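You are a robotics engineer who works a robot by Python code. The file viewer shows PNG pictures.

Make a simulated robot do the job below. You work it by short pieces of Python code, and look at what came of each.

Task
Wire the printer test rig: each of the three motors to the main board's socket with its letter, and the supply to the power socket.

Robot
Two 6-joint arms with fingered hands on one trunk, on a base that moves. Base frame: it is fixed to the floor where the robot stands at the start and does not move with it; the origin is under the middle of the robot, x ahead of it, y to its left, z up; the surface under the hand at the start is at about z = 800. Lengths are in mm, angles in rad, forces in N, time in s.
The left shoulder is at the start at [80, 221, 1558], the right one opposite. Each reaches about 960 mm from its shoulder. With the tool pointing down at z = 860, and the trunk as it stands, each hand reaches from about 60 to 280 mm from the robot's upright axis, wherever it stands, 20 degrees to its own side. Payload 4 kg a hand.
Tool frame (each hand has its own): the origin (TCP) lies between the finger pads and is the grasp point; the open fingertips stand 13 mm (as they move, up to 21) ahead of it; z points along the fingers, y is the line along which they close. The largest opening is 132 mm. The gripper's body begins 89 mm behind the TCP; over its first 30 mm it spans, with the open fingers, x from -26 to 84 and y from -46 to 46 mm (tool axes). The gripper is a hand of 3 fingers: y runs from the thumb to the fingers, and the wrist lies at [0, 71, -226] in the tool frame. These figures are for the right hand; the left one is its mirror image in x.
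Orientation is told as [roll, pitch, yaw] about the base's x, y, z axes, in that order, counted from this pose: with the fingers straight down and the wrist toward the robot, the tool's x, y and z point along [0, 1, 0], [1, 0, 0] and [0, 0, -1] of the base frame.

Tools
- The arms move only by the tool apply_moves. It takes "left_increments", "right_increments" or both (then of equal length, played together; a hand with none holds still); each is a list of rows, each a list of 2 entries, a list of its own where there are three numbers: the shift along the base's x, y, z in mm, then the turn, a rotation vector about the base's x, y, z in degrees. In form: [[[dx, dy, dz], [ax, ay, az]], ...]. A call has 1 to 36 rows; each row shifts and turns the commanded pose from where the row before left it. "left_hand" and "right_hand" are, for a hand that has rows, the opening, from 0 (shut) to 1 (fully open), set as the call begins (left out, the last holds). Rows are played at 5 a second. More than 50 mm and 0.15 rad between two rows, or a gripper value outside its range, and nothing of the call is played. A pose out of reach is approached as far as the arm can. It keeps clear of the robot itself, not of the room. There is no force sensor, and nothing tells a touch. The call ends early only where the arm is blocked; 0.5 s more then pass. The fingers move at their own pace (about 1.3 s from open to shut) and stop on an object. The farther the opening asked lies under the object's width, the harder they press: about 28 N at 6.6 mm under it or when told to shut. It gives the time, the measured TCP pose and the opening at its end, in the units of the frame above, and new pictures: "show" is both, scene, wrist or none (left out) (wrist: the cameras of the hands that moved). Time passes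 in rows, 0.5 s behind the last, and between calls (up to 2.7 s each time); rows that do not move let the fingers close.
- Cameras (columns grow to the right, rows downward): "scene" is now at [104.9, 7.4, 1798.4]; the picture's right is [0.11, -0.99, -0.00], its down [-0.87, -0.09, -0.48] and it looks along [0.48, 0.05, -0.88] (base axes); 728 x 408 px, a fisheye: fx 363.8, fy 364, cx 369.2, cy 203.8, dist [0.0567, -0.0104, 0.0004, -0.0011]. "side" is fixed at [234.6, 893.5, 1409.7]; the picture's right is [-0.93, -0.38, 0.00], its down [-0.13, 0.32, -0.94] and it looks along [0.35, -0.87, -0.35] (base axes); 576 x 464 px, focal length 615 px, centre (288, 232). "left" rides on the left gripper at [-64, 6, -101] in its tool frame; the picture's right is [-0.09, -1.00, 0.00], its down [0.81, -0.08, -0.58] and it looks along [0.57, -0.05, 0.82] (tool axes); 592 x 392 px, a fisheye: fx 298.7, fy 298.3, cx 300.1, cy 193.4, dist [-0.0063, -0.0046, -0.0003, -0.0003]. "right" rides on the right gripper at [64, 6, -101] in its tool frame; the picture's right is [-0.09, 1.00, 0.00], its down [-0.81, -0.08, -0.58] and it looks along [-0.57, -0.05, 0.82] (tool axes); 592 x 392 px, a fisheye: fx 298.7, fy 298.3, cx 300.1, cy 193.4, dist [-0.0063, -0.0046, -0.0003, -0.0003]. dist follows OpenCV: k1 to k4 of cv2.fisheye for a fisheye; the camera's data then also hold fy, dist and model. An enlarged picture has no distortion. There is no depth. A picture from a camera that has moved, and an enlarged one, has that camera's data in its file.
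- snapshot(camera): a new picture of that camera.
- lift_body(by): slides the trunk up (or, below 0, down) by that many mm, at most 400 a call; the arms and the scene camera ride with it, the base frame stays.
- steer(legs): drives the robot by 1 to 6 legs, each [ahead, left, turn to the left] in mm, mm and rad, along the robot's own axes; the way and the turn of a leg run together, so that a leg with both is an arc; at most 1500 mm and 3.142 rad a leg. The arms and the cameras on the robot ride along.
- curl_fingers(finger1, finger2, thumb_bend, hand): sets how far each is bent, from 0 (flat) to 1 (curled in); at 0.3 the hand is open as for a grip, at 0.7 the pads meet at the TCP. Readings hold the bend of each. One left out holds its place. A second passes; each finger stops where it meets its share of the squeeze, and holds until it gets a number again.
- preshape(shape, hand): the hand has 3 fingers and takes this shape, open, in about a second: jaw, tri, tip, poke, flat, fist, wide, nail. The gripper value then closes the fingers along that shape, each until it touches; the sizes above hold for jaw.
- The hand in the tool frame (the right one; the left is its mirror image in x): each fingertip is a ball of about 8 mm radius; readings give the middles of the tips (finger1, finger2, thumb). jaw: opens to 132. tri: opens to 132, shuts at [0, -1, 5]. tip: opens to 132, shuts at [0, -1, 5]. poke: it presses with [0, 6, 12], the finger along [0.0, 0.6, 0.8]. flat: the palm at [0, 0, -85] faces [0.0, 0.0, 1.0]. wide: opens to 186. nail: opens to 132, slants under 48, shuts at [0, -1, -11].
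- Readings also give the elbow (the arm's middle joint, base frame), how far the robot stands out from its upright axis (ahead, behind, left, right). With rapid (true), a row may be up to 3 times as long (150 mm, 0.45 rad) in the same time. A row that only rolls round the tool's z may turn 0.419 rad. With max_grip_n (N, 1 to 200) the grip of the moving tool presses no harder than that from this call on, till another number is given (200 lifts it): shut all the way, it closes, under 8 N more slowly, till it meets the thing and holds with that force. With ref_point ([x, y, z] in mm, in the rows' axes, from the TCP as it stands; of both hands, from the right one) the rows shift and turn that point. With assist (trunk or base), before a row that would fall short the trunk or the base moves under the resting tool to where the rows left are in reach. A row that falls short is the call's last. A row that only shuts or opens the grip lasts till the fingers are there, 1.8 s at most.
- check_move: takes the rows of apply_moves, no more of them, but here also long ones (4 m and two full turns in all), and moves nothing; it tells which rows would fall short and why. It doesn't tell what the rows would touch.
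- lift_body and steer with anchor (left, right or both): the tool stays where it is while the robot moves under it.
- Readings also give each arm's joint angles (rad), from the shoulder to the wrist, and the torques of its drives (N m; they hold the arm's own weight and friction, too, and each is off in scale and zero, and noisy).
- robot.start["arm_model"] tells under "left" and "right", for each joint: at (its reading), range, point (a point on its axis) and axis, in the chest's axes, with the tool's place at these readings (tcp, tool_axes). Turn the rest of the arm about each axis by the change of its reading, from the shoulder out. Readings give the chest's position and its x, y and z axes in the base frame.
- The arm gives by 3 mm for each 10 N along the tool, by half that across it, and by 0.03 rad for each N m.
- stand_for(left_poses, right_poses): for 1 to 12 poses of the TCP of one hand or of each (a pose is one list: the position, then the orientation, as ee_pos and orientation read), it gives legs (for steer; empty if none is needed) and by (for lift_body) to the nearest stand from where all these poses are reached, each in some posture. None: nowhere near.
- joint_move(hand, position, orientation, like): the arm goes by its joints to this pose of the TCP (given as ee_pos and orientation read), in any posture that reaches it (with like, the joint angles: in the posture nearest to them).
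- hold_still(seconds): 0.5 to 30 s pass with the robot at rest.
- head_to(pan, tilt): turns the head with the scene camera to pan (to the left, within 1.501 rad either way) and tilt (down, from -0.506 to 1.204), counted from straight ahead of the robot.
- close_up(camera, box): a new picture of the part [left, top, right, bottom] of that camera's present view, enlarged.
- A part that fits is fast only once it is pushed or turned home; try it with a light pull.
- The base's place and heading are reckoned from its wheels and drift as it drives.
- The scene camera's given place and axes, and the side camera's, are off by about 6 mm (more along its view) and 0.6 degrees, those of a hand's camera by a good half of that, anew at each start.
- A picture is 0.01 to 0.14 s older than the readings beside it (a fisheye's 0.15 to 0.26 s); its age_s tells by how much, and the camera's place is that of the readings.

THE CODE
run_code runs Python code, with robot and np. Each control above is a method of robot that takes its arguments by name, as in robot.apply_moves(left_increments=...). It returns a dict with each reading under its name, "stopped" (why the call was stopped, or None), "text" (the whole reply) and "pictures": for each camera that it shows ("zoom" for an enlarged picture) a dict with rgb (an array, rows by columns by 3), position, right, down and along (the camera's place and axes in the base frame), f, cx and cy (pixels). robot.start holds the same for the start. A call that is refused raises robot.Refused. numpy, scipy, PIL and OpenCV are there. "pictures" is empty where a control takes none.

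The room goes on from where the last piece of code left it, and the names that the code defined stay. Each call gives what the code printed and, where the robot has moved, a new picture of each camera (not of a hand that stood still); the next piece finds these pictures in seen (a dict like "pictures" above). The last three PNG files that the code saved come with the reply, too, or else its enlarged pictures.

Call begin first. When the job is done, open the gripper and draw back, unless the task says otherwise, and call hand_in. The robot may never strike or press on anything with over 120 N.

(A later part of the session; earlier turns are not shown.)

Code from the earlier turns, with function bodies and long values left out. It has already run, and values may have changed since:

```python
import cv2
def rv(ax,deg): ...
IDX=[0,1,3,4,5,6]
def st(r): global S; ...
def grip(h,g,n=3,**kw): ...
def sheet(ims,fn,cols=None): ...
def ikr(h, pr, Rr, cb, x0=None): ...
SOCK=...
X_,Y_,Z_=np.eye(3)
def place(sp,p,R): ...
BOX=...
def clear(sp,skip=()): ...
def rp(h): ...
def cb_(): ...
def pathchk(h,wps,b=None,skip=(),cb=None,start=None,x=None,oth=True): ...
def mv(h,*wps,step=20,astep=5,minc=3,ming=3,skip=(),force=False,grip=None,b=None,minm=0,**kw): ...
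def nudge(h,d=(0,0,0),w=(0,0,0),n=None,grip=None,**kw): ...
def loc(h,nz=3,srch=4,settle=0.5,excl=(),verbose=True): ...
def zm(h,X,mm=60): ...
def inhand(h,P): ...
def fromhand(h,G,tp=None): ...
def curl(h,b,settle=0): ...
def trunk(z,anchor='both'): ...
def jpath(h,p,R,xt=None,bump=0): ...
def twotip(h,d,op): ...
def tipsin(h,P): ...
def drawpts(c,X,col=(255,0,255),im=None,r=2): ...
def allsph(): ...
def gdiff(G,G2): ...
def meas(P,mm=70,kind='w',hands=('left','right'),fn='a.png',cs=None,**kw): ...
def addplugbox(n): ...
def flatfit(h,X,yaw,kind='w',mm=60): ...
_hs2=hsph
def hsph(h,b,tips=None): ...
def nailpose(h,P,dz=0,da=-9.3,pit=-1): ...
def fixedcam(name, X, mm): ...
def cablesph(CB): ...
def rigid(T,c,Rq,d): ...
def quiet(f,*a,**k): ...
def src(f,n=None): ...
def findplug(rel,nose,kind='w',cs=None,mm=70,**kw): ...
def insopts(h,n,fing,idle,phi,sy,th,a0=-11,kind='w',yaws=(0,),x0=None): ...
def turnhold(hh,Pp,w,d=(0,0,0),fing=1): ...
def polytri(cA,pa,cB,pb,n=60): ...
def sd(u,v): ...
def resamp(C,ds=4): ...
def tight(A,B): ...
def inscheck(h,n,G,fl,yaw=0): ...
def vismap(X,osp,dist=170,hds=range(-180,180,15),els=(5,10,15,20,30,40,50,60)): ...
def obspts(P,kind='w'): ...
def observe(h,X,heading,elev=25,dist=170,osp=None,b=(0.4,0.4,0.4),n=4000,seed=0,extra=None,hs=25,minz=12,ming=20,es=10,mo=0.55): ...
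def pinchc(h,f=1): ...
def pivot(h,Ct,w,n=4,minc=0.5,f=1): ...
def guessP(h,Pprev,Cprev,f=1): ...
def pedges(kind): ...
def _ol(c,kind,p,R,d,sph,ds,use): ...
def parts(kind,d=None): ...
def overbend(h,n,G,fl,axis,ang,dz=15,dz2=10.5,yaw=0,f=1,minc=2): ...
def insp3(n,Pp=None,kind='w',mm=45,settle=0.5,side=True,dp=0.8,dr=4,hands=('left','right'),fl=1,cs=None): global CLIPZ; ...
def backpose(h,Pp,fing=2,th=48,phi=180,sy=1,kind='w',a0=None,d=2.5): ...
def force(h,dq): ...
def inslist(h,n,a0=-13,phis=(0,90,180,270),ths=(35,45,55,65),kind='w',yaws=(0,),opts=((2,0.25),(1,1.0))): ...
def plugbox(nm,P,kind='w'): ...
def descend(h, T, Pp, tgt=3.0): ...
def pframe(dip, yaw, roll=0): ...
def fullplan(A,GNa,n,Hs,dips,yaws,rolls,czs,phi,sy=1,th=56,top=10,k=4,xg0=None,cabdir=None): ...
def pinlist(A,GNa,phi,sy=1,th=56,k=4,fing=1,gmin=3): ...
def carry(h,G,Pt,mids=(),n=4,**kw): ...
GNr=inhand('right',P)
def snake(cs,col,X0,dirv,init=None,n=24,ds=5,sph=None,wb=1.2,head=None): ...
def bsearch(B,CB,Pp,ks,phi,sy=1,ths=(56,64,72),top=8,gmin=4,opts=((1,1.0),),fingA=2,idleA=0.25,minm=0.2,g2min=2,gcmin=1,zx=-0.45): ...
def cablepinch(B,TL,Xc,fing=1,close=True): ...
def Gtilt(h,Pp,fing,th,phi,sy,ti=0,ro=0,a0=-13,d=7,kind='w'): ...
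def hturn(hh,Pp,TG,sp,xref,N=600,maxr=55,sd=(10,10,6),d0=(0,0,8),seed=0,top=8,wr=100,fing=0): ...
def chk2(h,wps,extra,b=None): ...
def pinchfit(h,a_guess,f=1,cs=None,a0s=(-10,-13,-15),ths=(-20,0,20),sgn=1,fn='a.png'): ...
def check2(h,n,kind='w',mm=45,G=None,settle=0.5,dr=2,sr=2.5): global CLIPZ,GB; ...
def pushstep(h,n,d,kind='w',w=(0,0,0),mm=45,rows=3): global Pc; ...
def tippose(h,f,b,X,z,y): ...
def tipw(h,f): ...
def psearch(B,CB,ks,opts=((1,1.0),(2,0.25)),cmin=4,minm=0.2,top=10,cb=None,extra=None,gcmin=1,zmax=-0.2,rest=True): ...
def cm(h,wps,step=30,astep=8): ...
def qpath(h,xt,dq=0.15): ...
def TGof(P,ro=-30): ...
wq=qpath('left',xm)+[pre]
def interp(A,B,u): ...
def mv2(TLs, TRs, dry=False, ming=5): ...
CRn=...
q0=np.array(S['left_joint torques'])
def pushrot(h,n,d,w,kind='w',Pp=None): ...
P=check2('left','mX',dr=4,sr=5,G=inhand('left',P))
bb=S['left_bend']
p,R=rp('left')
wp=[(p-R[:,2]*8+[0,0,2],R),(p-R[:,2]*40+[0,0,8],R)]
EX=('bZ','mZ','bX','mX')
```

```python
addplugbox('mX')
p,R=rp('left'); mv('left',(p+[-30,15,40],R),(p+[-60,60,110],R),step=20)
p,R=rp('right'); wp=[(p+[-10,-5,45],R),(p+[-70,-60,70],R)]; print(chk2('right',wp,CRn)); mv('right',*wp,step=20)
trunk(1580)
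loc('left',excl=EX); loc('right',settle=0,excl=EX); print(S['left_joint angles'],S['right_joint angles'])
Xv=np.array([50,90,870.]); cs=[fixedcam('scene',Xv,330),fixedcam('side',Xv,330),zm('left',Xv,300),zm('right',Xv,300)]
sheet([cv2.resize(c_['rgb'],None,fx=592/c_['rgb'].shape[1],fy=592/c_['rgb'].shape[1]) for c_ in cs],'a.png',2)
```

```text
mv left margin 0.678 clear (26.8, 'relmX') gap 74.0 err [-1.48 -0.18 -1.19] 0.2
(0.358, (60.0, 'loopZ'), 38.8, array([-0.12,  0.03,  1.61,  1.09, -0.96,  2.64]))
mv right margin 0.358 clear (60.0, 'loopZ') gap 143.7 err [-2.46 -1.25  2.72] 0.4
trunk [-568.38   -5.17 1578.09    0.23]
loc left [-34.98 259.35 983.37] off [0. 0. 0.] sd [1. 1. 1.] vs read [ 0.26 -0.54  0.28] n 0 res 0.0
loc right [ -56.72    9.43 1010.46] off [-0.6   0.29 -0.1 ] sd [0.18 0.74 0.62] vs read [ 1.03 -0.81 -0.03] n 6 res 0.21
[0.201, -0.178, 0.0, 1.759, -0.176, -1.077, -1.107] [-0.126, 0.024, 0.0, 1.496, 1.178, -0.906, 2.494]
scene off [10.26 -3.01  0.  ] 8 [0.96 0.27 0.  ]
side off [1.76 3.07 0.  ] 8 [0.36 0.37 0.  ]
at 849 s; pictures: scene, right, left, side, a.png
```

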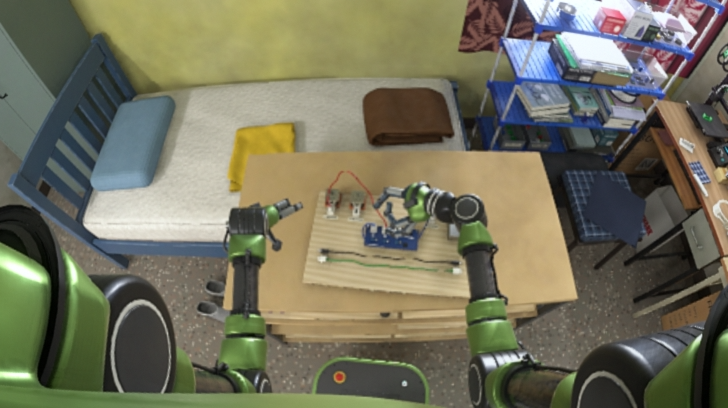

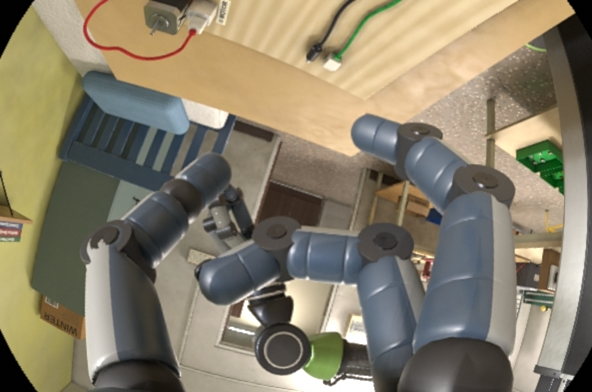

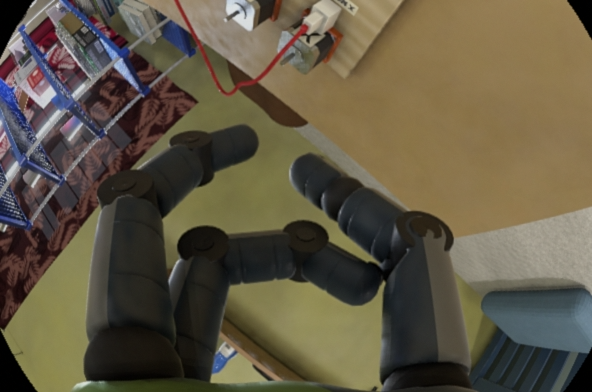

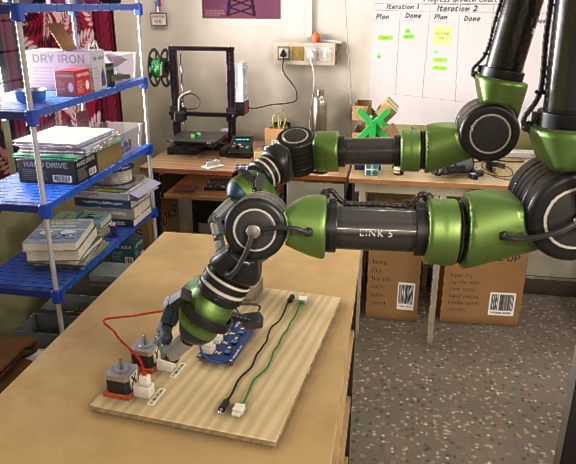

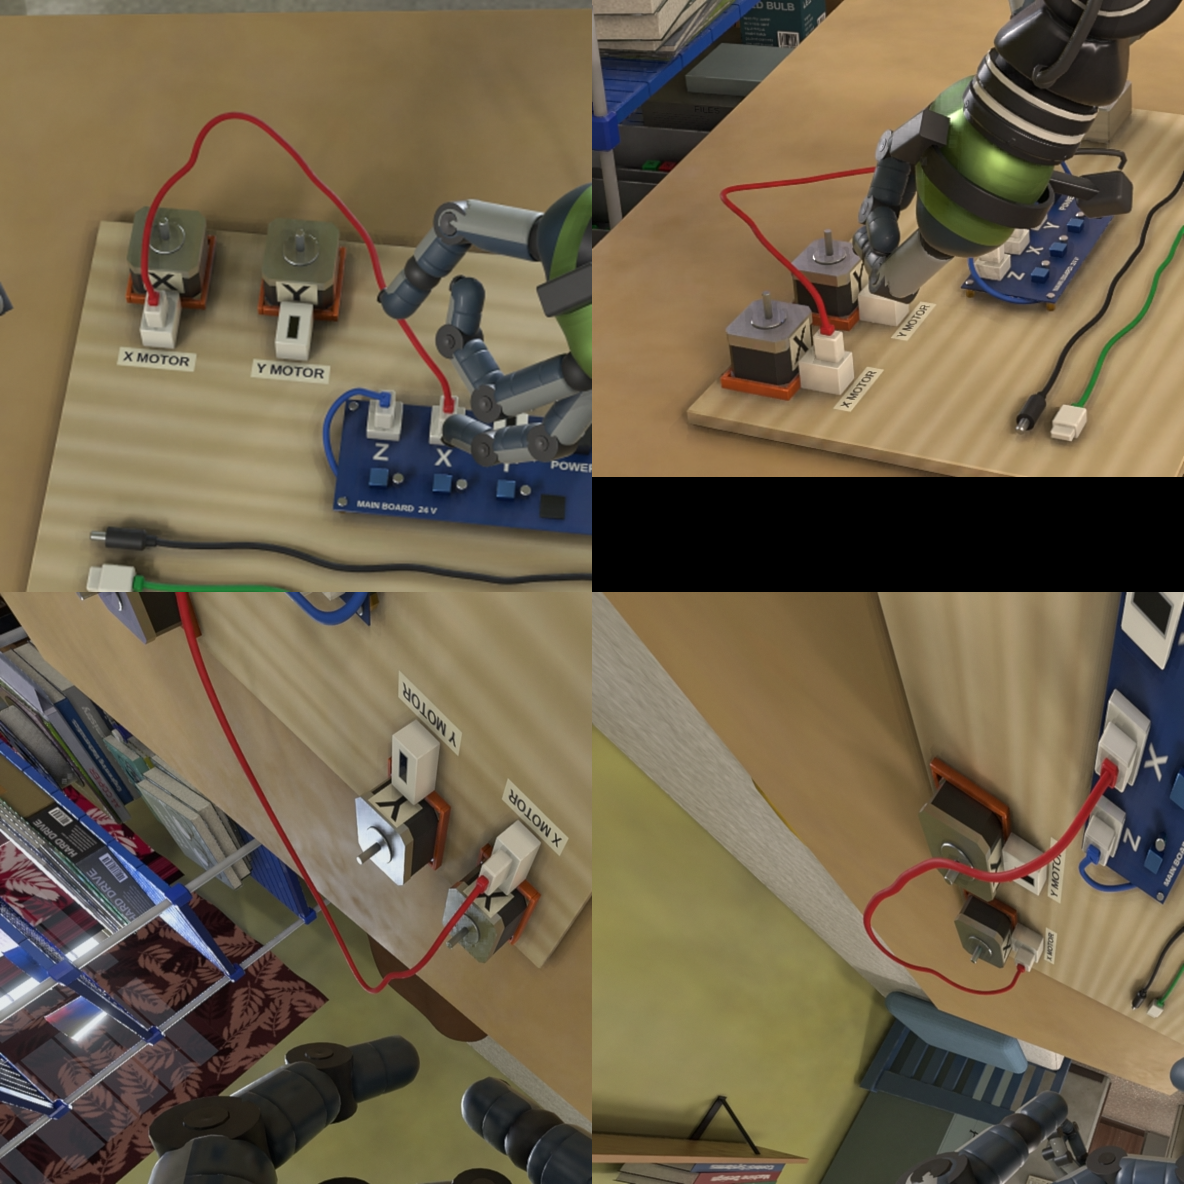

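```python
init=np.array([[2,2,870],[15,10,890],[50,35,905],[100,70,915],[135,115,915],[135,150,910],[100,170,895],[65,176,880],[52,175,858]])
CRr=snake(cs,'r',SOCK['bX']+[0,0,24],[0,0,1],init=init,n=66,ds=5,sph=allsph()); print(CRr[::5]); REDS=cablesph(np.vstack([CRr,resamp(np.array([CRr[-1],[52,175,858]]),5)]))
sheet([drawpts(c_,CRr,(0,255,255)) for c_ in cs],'a.png',2)
src(nailpose); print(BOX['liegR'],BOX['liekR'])
b=[0.6,1.0,0.4]
for pit in (0,-10,-20):
    z=rv(Y_,pit)@-Z_; T=tippose('right',0,b,[-111,-218,850],z,X_); print(pit,T[0],z,ikr('right',*T,cb_(),np.array([0,0,1.3,0,-1.7,0])),clear(place(_hs2('right',b),T[0]-[0,0,20],T[1]),('liegR',)))
```

```text
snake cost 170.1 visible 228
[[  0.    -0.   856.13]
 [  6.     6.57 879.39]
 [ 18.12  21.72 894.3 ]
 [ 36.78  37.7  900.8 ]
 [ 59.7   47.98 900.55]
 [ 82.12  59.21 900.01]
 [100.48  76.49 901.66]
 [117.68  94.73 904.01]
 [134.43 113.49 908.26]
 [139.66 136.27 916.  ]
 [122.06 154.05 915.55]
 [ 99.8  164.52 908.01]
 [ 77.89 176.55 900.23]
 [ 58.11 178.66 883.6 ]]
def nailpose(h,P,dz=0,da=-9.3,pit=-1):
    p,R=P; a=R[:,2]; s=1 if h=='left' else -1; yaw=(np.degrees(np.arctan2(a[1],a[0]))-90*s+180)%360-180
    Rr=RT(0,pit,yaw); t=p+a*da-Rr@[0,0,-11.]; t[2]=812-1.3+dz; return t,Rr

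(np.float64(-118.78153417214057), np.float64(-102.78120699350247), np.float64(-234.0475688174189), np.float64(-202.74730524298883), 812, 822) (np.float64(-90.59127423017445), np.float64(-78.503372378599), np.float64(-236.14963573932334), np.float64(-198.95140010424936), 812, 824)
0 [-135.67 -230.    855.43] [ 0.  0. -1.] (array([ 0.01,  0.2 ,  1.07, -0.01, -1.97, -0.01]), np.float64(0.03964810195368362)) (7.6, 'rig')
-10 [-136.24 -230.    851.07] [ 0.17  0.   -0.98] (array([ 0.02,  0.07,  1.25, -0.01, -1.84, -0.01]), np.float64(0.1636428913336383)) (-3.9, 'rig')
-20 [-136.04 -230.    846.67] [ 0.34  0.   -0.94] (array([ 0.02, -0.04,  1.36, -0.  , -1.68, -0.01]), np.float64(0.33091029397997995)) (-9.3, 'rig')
at 849 s; pictures: a.png
```

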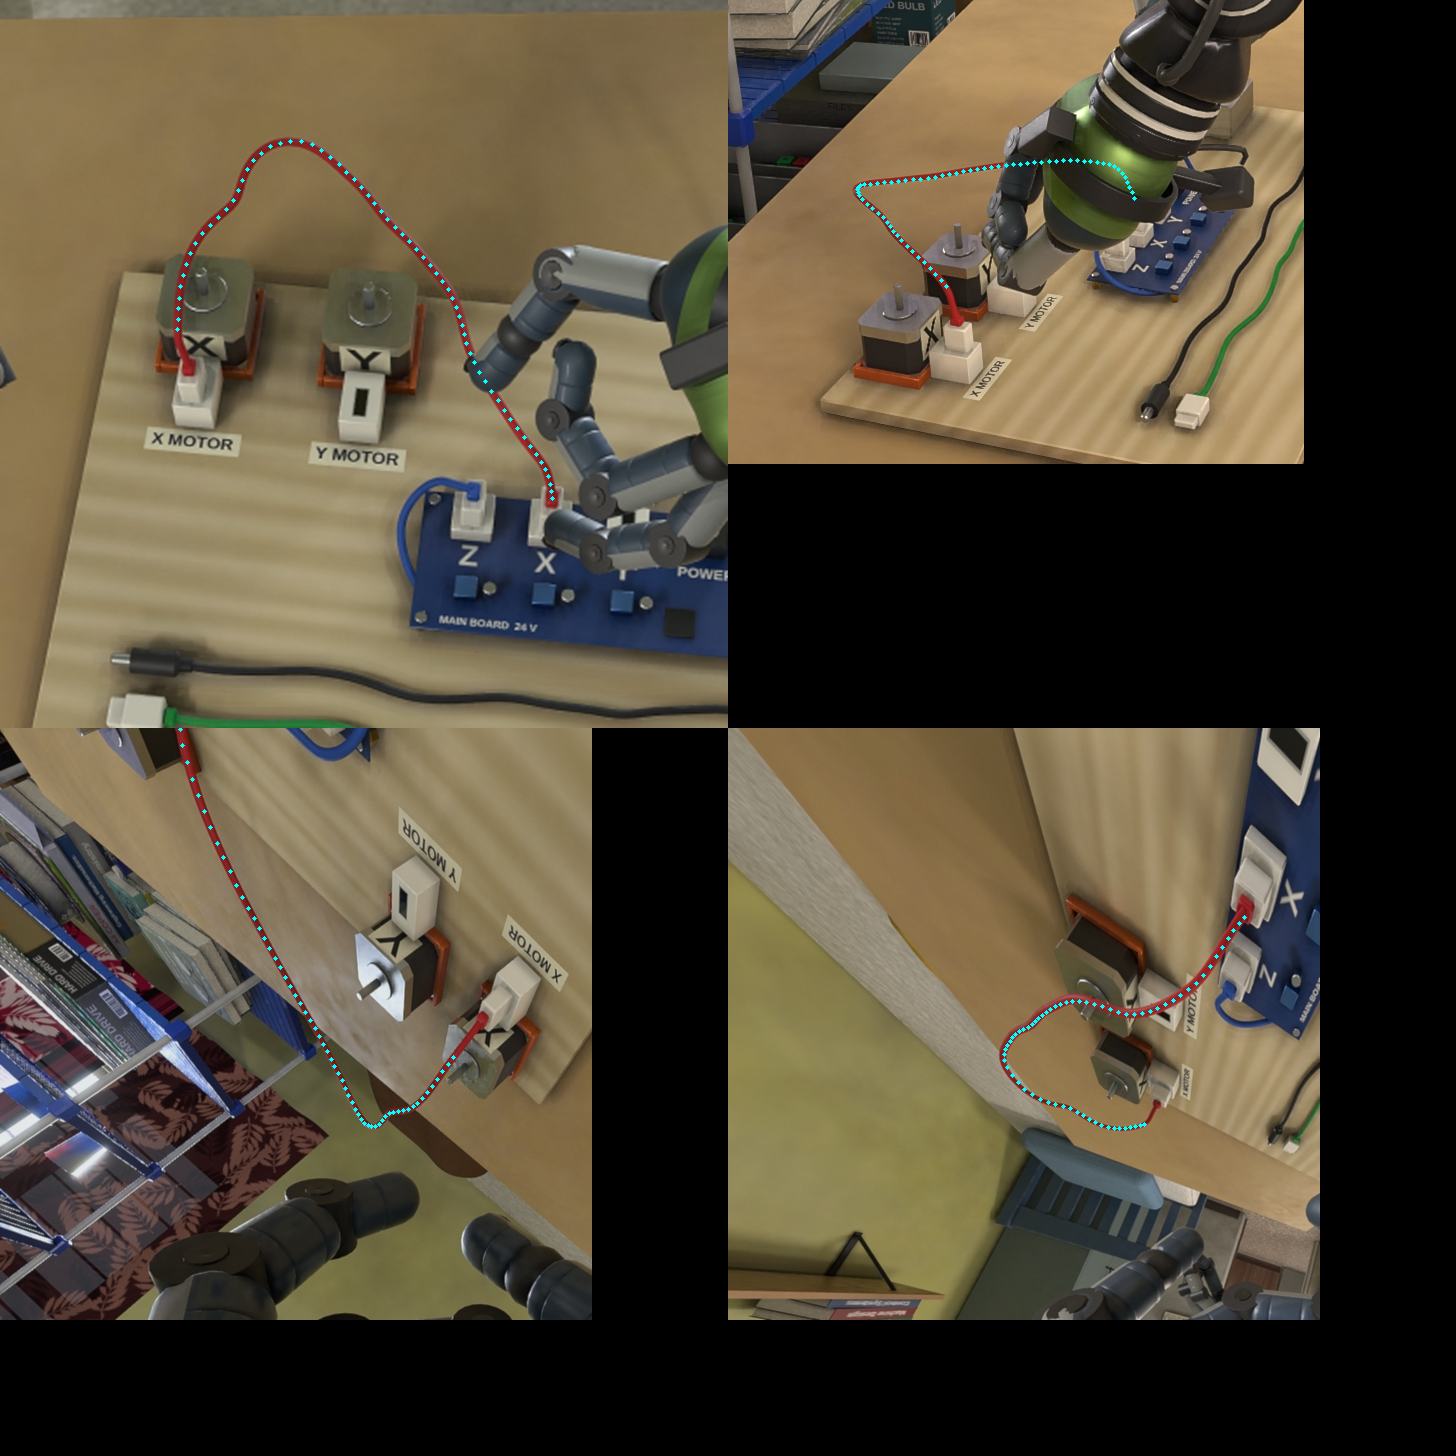

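```python
b=[0.55,1.0,0.62]; z=rv(Y_,-15)@-Z_; TS=tippose('right',2,b,[-98.5,-218,830],z,X_); hov=(TS[0]+[0,0,28],TS[1])
xt=ikr('right',*hov,cb_(),np.array([0,0,1.3,0,-1.7,0]))[0]; mid=(hov[0]+[0,20,70],hov[1]); xm=ikr('right',*mid,cb_(),xt)[0]
curl('right',[0.55,None,0.62])
wq=jpath('right',*mid,xm)+[hov]; print(chk2('right',wq,REDS)); cm('right',wq)
mv('right',*wq,step=30,astep=8)
loc('right',excl=EX)
Pg=flatfit('right',(-110.8,-218),-90); ig=meas.ims[0]; Pk=flatfit('right',(-84.6,-216),-90,kind='k'); sheet([ig,meas.ims[0]],'a.png',2); print(tipw('right',2))
```

```text
curl right [0.55, 1.0, 0.63] [[12.1, 32.8, 4.9], [-12.3, -21.6, -44.0], [0.1, -22.4, 5.3]]
Traceback (most recent call last):
  File "code305", line 4, in <module>
    wq=jpath('right',*mid,xm)+[hov]; print(chk2('right',wq,REDS)); cm('right',wq)
       ~~~~~^^^^^^^^^^^^^^^^^
  File "code49", line 4, in jpath
    if m<0: raise RuntimeError('unreachable %s'%m)
            ^^^^^^^^^^^^^^^^^^^^^^^^^^^^^^^^^^^^^^
RuntimeError: unreachable -0.00770681008835003
at 850 s; pictures: scene, right, side
```

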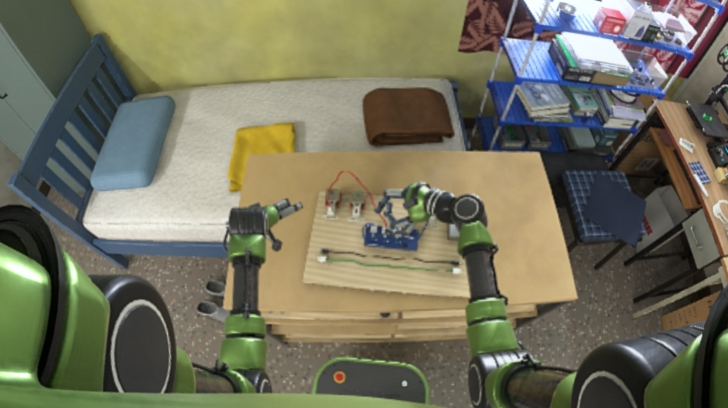

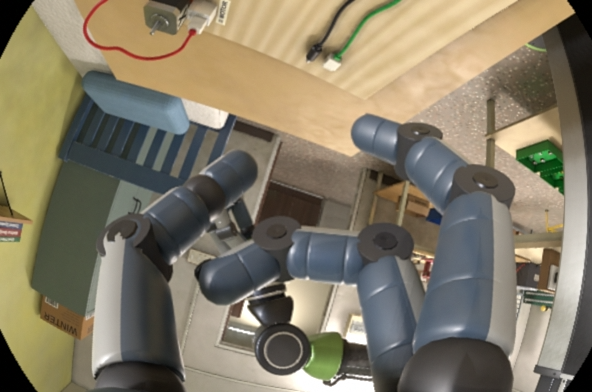

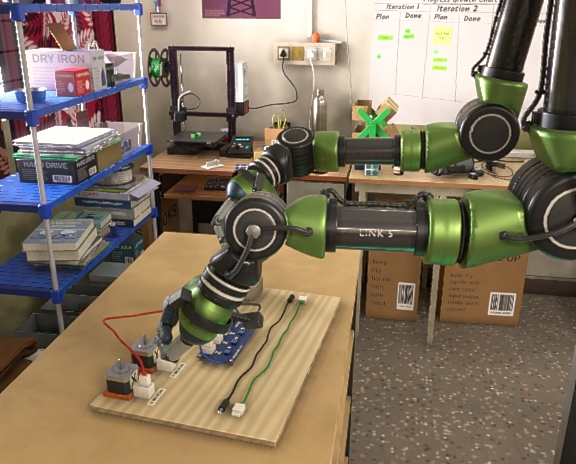

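```python
mid=(hov[0]+[-10,20,70],rv(Y_,-18)@hov[1]); xm=ikr('right',*mid,cb_(),xt)[0]
wq=jpath('right',*mid,xm)+[hov]; r_=chk2('right',wq,REDS); print(r_); cm('right',wq)
mv('right',*wq,step=30,astep=8)
loc('right',excl=EX)
Pg=flatfit('right',(-110.8,-218),-90); ig=meas.ims[0]; Pk=flatfit('right',(-84.6,-216),-90,kind='k'); sheet([ig,meas.ims[0]],'a.png',2); print(tipw('right',2))
```

```text
(0.217, (24.0, 'liekR'), 115.7, array([-0.01,  0.16,  1.19,  0.01, -1.79,  0.02]))
27 every row is in reach
right fingertips at the last pose, as now bent (base frame): [[714.0, -188.0, 872.0], [652.0, -219.0, 905.0], [663.0, -205.0, 858.0]]
mv right margin 0.217 clear (24.0, 'liekR') gap 189.2 err [-2.12  1.51 -0.98] 0.3
loc right [ -78.81 -217.46  867.05] off [0. 0. 0.] sd [1. 1. 1.] vs read [ 0.75 -1.11  0.26] n 0 res 0.0
multifit [np.float32(0.84), np.float32(0.84), np.float32(0.84), np.float32(0.84), np.float32(0.84), np.float32(0.84)] p [-110.12 -227.24  817.21] w [1.0, 0.003, 0.01] a [0.003, -1.0, 0.006] spread [0.01 0.01 0.06]
multifit [np.float32(0.88), np.float32(0.88), np.float32(0.88), np.float32(0.88), np.float32(0.88), np.float32(0.88)] p [ -84.94 -226.74  817.68] w [1.0, -0.007, 0.002] a [-0.007, -1.0, -0.003] spread [0.01 0.04 0.09]
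[ -99.11 -217.37  856.21]
at 857 s; pictures: scene, right, side, a.png
```

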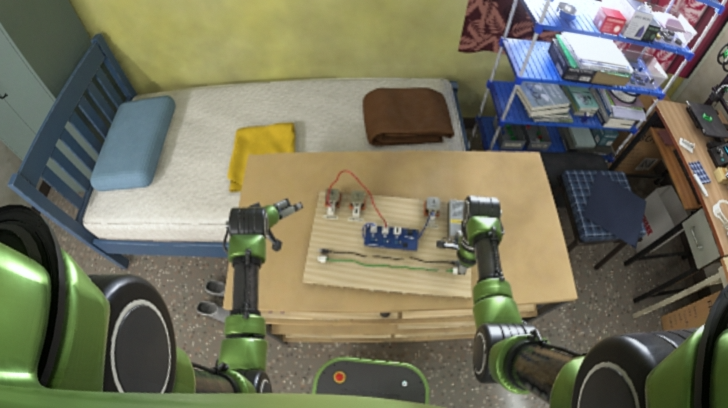

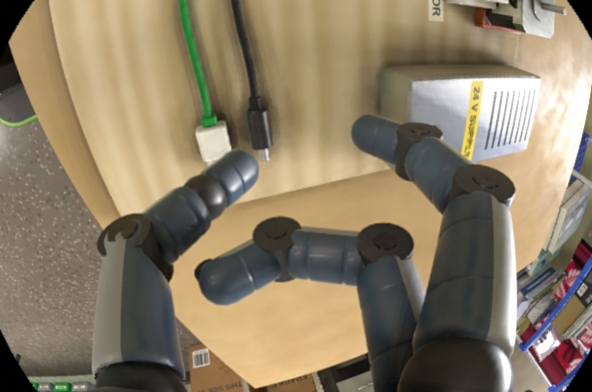

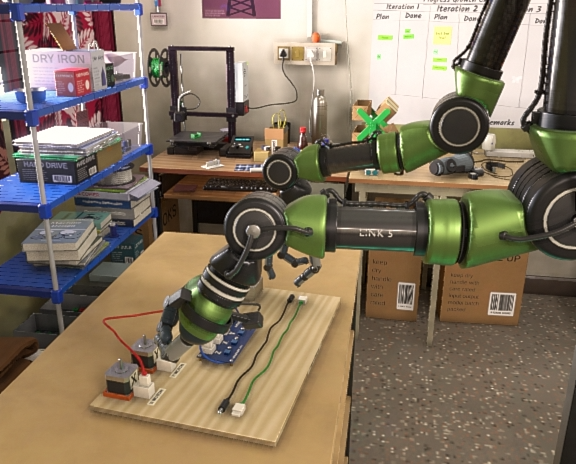

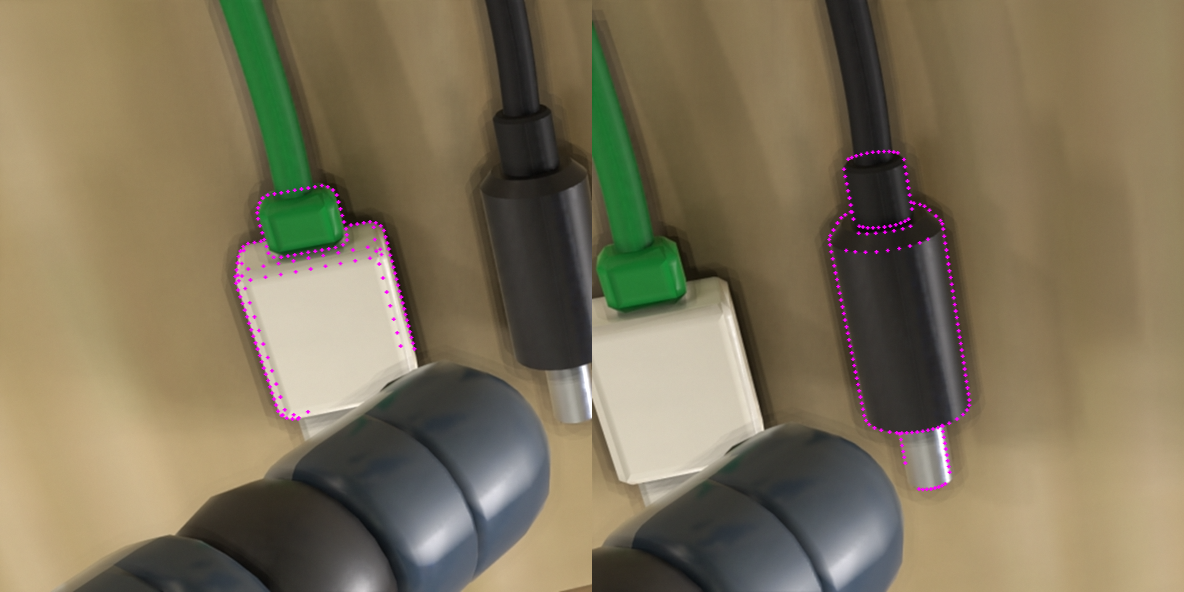

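```python
tgt=np.array([Pg[0][0]+12.3,Pg[0][1]+10.5,829.6]); nudge('right',tgt+[0,0,6]-tipw('right',2),n=5); loc('right',excl=EX,verbose=False)
Pg=flatfit('right',(-110.1,-218),-90); tgt=np.array([Pg[0][0]+12.3,Pg[0][1]+10.5,Pg[0][2]+12.5]); print(tipw('right',2)); q0=np.array(S['right_joint torques'])
nudge('right',tgt-tipw('right',2),n=3); print(tipw('right',2),force('right',np.array(S['right_joint torques'])-q0))
loc('right',excl=EX,verbose=False); im0=zm('right',tgt,70)['rgb']
nudge('right',[-40,1,0],n=10); print(tipw('right',2),force('right',np.array(S['right_joint torques'])-q0))
nudge('right',[2,0,25],n=4); loc('right',excl=EX,verbose=False)
sheet([im0,zm('right',np.array([-125,-205,817.]),130)['rgb']],'a.png',2)
```

```text
multifit [np.float32(0.81), np.float32(0.81), np.float32(0.81), np.float32(0.81), np.float32(0.81), np.float32(0.81)] p [-108.67 -226.87  817.08] w [1.0, -0.006, 0.013] a [-0.006, -1.0, 0.006] spread [0.01 0.01 0.03]
[ -97.48 -214.78  836.94]
[ -95.95 -217.22  828.55] [ 0.71  0.22 -1.  ]
[-136.42 -216.87  831.95] [-2.91  0.15  1.1 ]
at 865 s; pictures: scene, right, side, a.png
```

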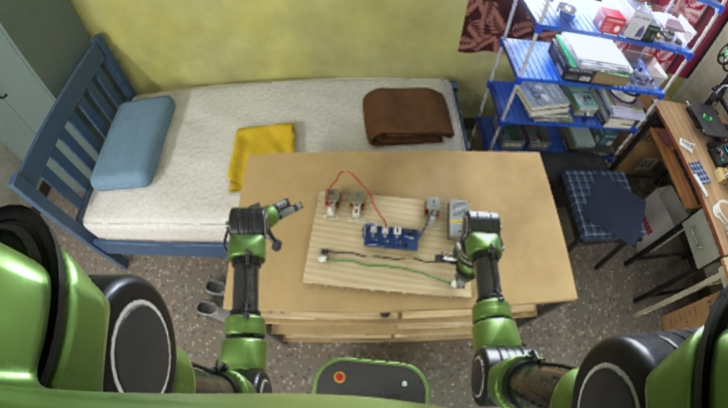

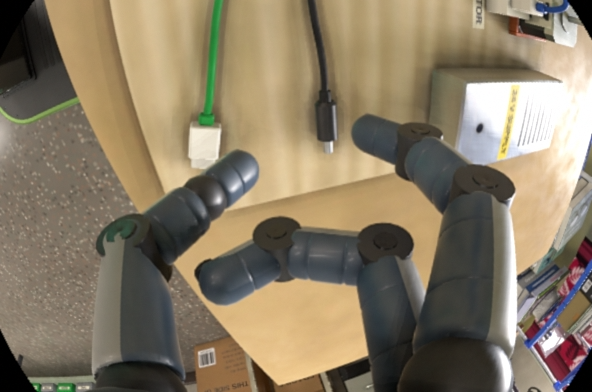

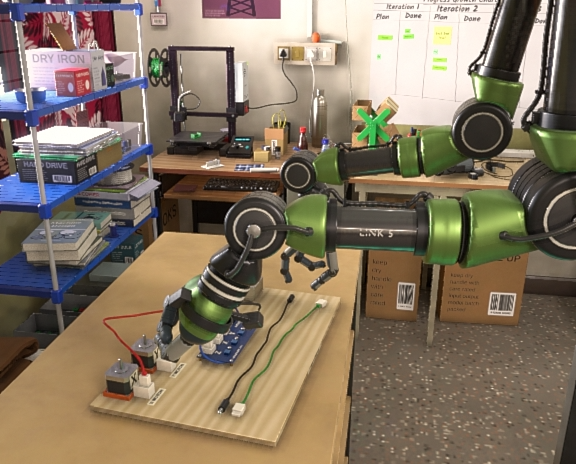

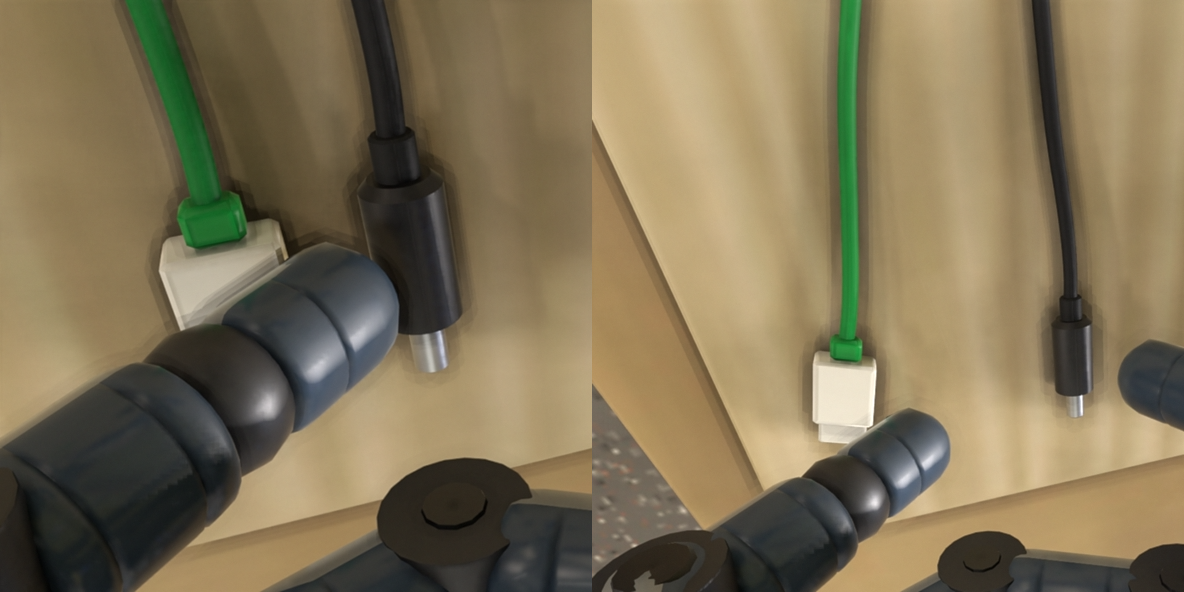

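```python
Pg=flatfit('right',(-147,-213),-105); del BOX['liegR']; BOX.pop('liegL',None)
nudge('right',[0,0,15],n=3)
st(robot.preshape(shape='nail',hand='right')); grip('right',0.2,8,max_grip_n=28); print(S['right_fingertips'],S['right_opening'])
T=nailpose('right',Pg,dz=22,pit=-8); print(T,ikr('right',*nailpose('right',Pg),cb_(),np.array(S['right_joint angles'])[IDX]))
print(clear(place(hsph('right',S['right_bend']),*nailpose('right',Pg)),('rig',)))
```

```text
multifit [np.float32(0.86), np.float32(0.86), np.float32(0.86), np.float32(0.86), np.float32(0.86), np.float32(0.86)] p [-153.76 -221.73  817.31] w [0.952, -0.305, 0.001] a [-0.305, -0.952, 0.004] spread [0.01 0.02 0.06]
[[11.7, 21.0, -11.4], [-12.4, 20.5, -11.5], [0.3, -21.8, -12.1]] 25.7
(array([-149.47, -213.34,  832.7 ]), array([[ 0.3 ,  0.94,  0.13],
       [ 0.95, -0.3 , -0.04],
       [ 0.  ,  0.14, -0.99]])) (array([ 0.02,  0.2 ,  0.92,  0.19, -1.78,  0.27]), np.float64(0.22502454625682033))
(8.3, 'liekR')
at 870 s; pictures: scene, right, side, a.png
```

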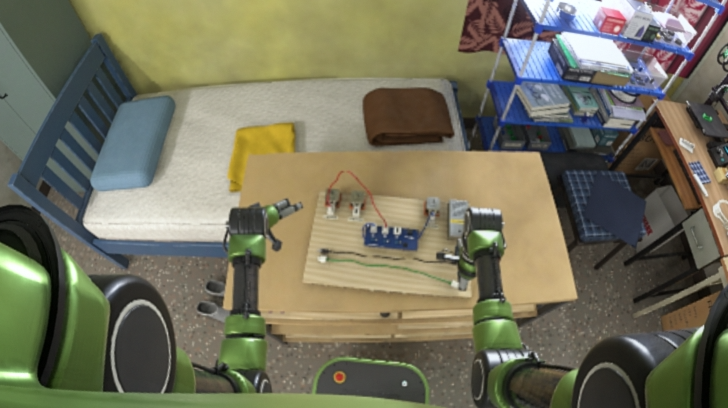

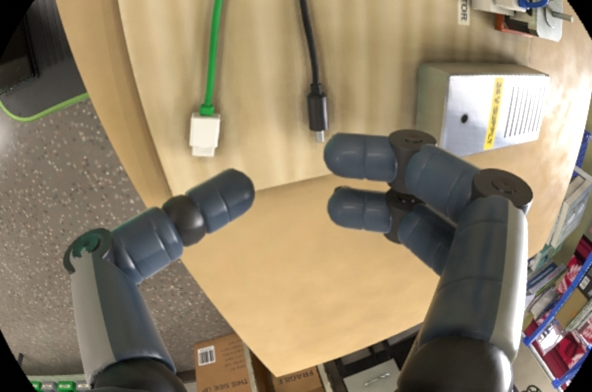

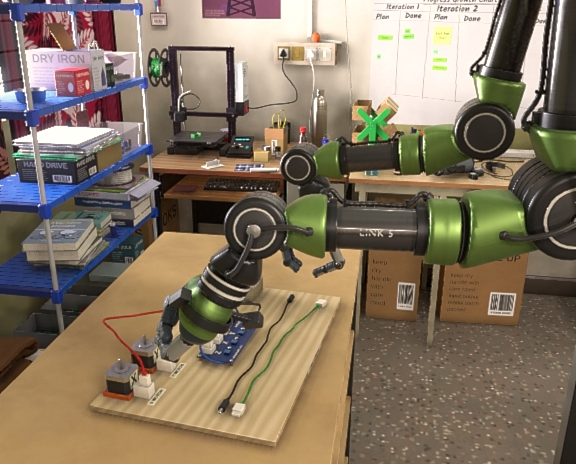

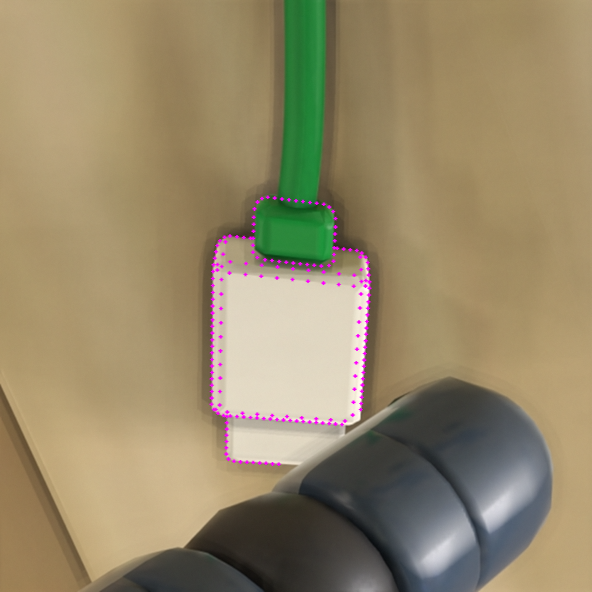

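```python
mv('right',T,nailpose('right',Pg,dz=10),step=10,force=True); loc('right',excl=EX,verbose=False)
Pg=flatfit('right',(Pg[0]-9*Pg[1][:,2])[:2],-107.8); print(tipsin('right',Pg))
descend('right',nailpose('right',Pg),Pg); loc('right',excl=EX,verbose=False)
Pg=flatfit('right',(Pg[0]-9*Pg[1][:,2])[:2],-107.8); print(tipsin('right',Pg))
```

```text
mv right margin 0.156 clear (10.0, 'rig') gap 352.5 err [ 0.28  0.55 -1.91] 0.2
multifit [np.float32(0.87), np.float32(0.87), np.float32(0.87), np.float32(0.87), np.float32(0.87), np.float32(0.87)] p [-151.98 -220.17  818.29] w [0.952, -0.305, -0.003] a [-0.305, -0.952, -0.001] spread [0.01 0.02 0.04]
[[ 21.79  14.13 -21.62]
 [ 21.24  14.14   2.38]
 [-21.04  13.66  -9.71]]
went -3.7 z [-150.63 -211.15  809.49] F [ 0.3   0.49 -3.23]
multifit [np.float32(0.89), np.float32(0.89), np.float32(0.89), np.float32(0.89), np.float32(0.89), np.float32(0.89)] p [-152.01 -221.56  817.07] w [0.953, -0.303, -0.003] a [-0.303, -0.953, -0.001] spread [0.   0.   0.01]
[[ 20.76   3.53 -21.03]
 [ 20.18   3.64   2.97]
 [-22.09   3.53  -9.18]]
at 875 s; pictures: scene, right, side, a.png
```

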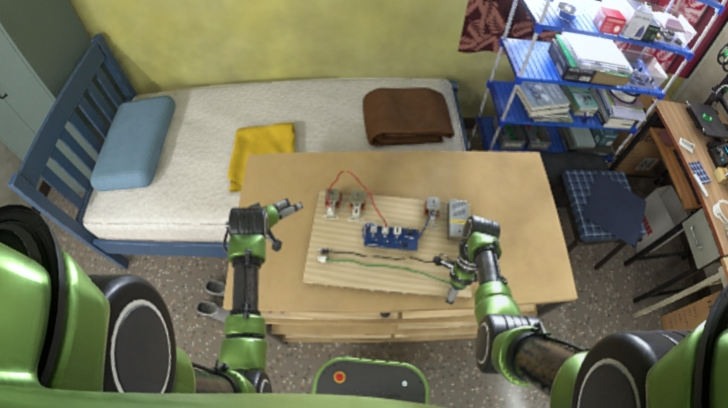

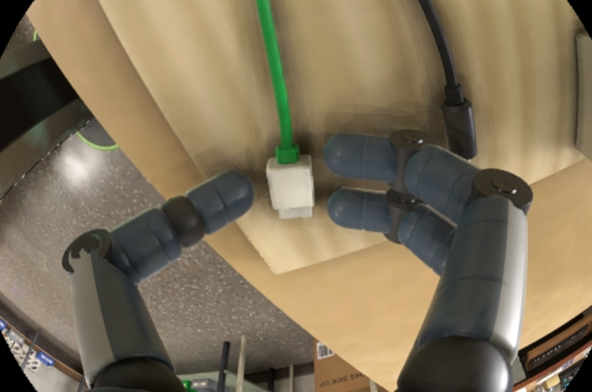

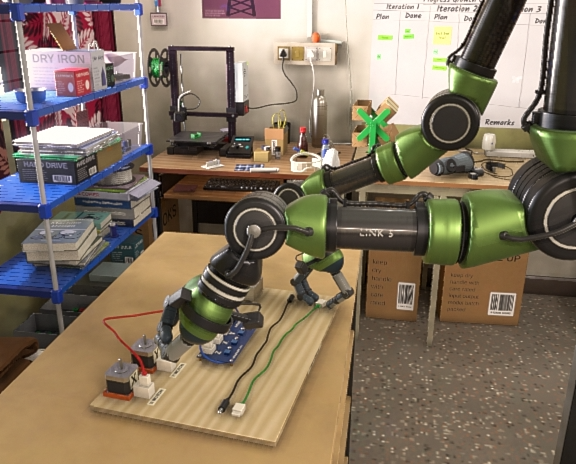

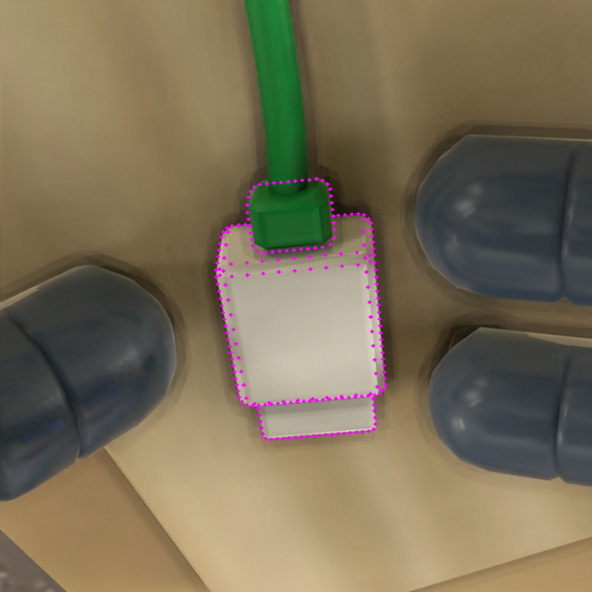

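```python
grip('right',0.0,1,max_grip_n=6); st(robot.hold_still(seconds=1.0)); print(S['right_fingertips'],S['right_opening'])
nudge('right',[0,0,16],n=4); loc('right',excl=EX,verbose=False)
P=meas((Pg[0]+[0,0,15],Pg[1]),hands=('right',),dp=1.5,dr=6,keep=2); print(tipsin('right',P),S['right_opening']); GN=inhand('right',P); print(gdiff(GNr,GN))
```

```text
[[12.1, 12.3, -11.6], [-11.8, 12.4, -11.1], [0.0, -16.0, -13.3]] 12.7
multifit [np.float32(0.84), np.float32(0.84), np.float32(0.84), np.float32(0.83), np.float32(0.83), np.float32(0.83)] p [-153.97 -221.73  834.21] w [0.935, -0.354, -0.034] a [-0.354, -0.935, 0.011] spread [0.01 0.02 0.02]
[[ 12.57   3.77 -21.97]
 [ 13.89   3.12   1.99]
 [-15.15   4.01  -8.56]] 12.4
(array([-0.82, -0.05,  0.22]), array([-0.06, -0.93, -1.07]))
at 879 s; pictures: scene, right, side, a.png
```

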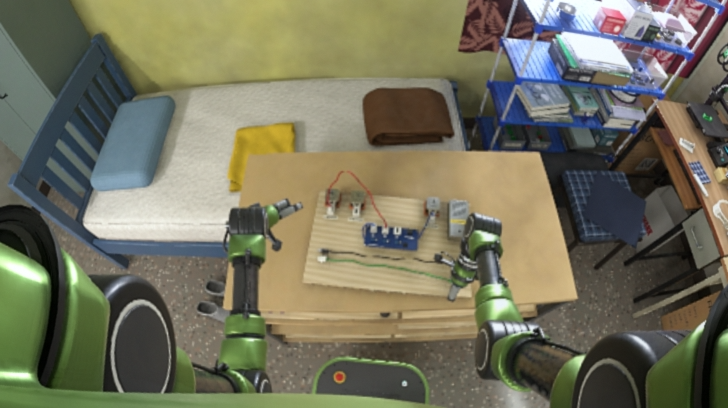

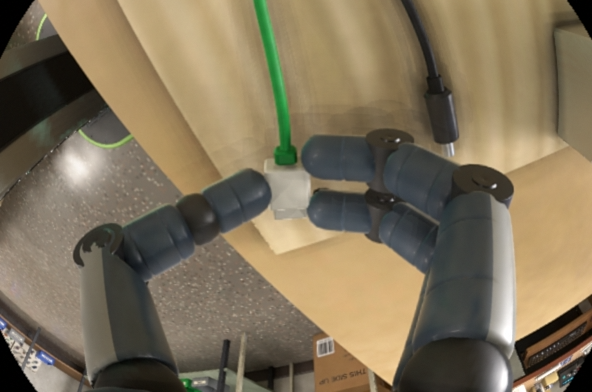

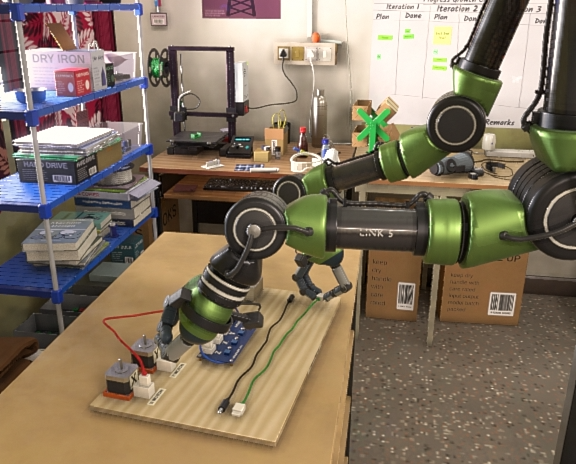

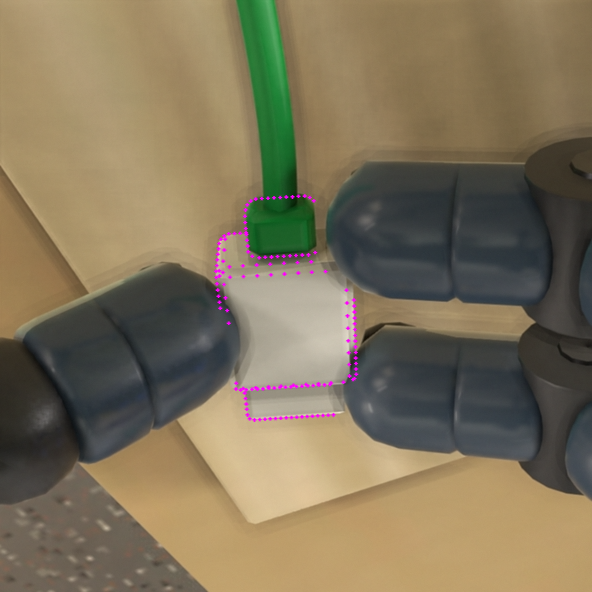

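```python
RH=np.array([[0.91,-0.38,-0.15],[-0.40,-0.75,-0.53],[0.09,0.54,-0.835]]); U,_,Vt=np.linalg.svd(RH); RH=U@Vt
PH=(np.array([-108,-150,878.]),RH)
wp=carry('right',GN,PH,mids=[(np.array([-135,-190,870.]),interp(P,PH,0.35)[1])],n=4); r_=pathchk('right',wp); print(r_)
RL=np.array([[-0.52,0.85,0.01],[0.79,0.49,-0.38],[-0.33,-0.19,-0.93]]); U,_,Vt=np.linalg.svd(RL); RL=U@Vt
TL0=(PH[0]+[12,88,42]-RL[:,2]*50+[0,15,0],RL); print(ikr('left',*TL0,cb_(),np.array([-0.318,0.344,0.948,0.845,-1.724,0.677])))
if r_[0]>0.03: mv('right',*wp,step=10,astep=5)
```

```text
(0.136, (19.8, 'rig'), 355.1, array([ 0.3 ,  0.15,  0.9 ,  0.81, -1.74, -0.49]))
(array([-0.27,  0.26,  1.23,  0.87, -1.89,  0.8 ]), np.float64(0.11414070655563013))
mv right margin 0.136 clear (19.8, 'rig') gap 355.1 err [-2.79  0.69 -0.15] 0.2
at 883 s; pictures: scene, right, side
```

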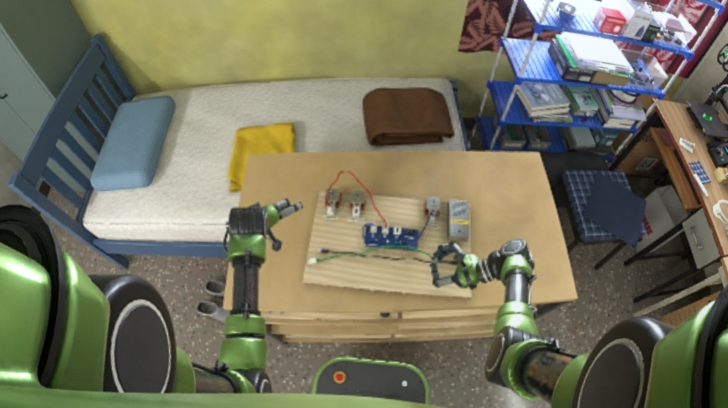

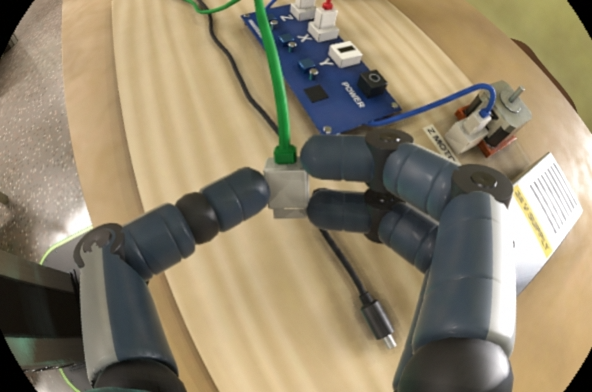

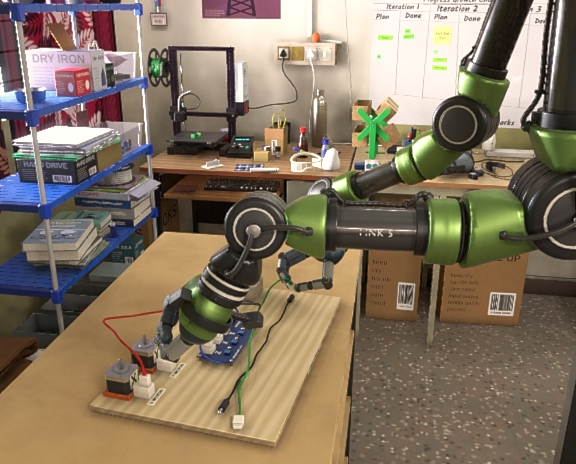

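```python
twotip('left',4.2,5)
TL0=(TL0[0]+[-5,10,12],rv(Y_,-8)@RL); xt=ikr('left',*TL0,cb_(),np.array([-0.27,0.26,1.23,0.87,-1.89,0.8]))[0]
wq=jpath('left',*TL0,xt,bump=20); r_=chk2('left',wq,REDS); print(r_); cm('left',wq)
if r_[0]>0 and r_[2]>10: mv('left',*wq,step=30,astep=8)
loc('left',excl=EX); loc('right',settle=0,excl=EX); P=meas(fromhand('right',GN),dp=1,dr=4,keep=1,fn=None); GN=inhand('right',P)
Xv=P[0]+[10,70,30]; cs=[zm('left',Xv,170),zm('right',Xv,170),fixedcam('side',Xv,200)]
CG=snake(cs,'g',P[0]-P[1][:,2]*23.6,-P[1][:,2],n=28,ds=5,sph=allsph(),head=85); print(CG[::2])
sheet([drawpts(c_,CG,(255,0,255)) for c_ in cs],'a.png',3)
```

```text
curl left [0.67, 1.0, 0.67] [[-11.7, 12.9, 5.1], [12.0, -20.4, -43.9], [-0.1, -13.9, 4.1]]
(0.143, (130.9, 'relbX'), 118.9, array([-0.27,  0.15,  1.43,  0.82, -1.86,  0.77]))
18 every row is in reach
left fingertips at the last pose, as now bent (base frame): [[655.0, -11.0, 979.0], [605.0, 4.0, 1016.0], [626.0, -18.0, 977.0]]
mv left margin 0.143 clear (130.9, 'relbX') gap 123.3 err [-2.13  2.09  0.22] 0.3
loc left [-102.41  -15.61  979.63] off [0.89 1.07 0.05] sd [0.11 0.07 0.17] vs read [1.05 0.3  1.24] n 16 res 0.27
loc right [-102.9  -137.62  880.94] off [-0.09 -0.09 -0.68] sd [0.16 0.15 0.18] vs read [ 1.95  1.3  -0.15] n 14 res 0.34
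multifit [np.float32(0.84), np.float32(0.84), np.float32(0.82), np.float32(0.81)] p [-108.72 -147.87  876.26] w [0.906, -0.414, 0.087] a [-0.164, -0.533, -0.83] spread [0.02 0.02 0.06]
side off [2.4  2.74 0.  ] 13 [0.38 0.32 0.  ]
snake cost 28.3 visible 77
[[-104.86 -135.29  895.85]
 [-101.97 -127.81  902.49]
 [ -99.64 -119.2   907.99]
 [ -97.46 -109.58  911.71]
 [ -95.21  -99.45  913.57]
 [ -92.81  -89.18  913.97]
 [ -90.06  -78.98  913.41]
 [ -87.13  -68.83  912.14]
 [ -84.85  -58.8   909.95]
 [ -83.91  -49.18  906.16]
 [ -83.22  -40.1   901.36]
 [ -81.51  -31.36  896.28]
 [ -79.43  -22.85  891.  ]
 [ -78.24  -14.46  885.37]
 [ -77.82   -6.22  879.58]]
at 889 s; pictures: scene, left, side, a.png
```

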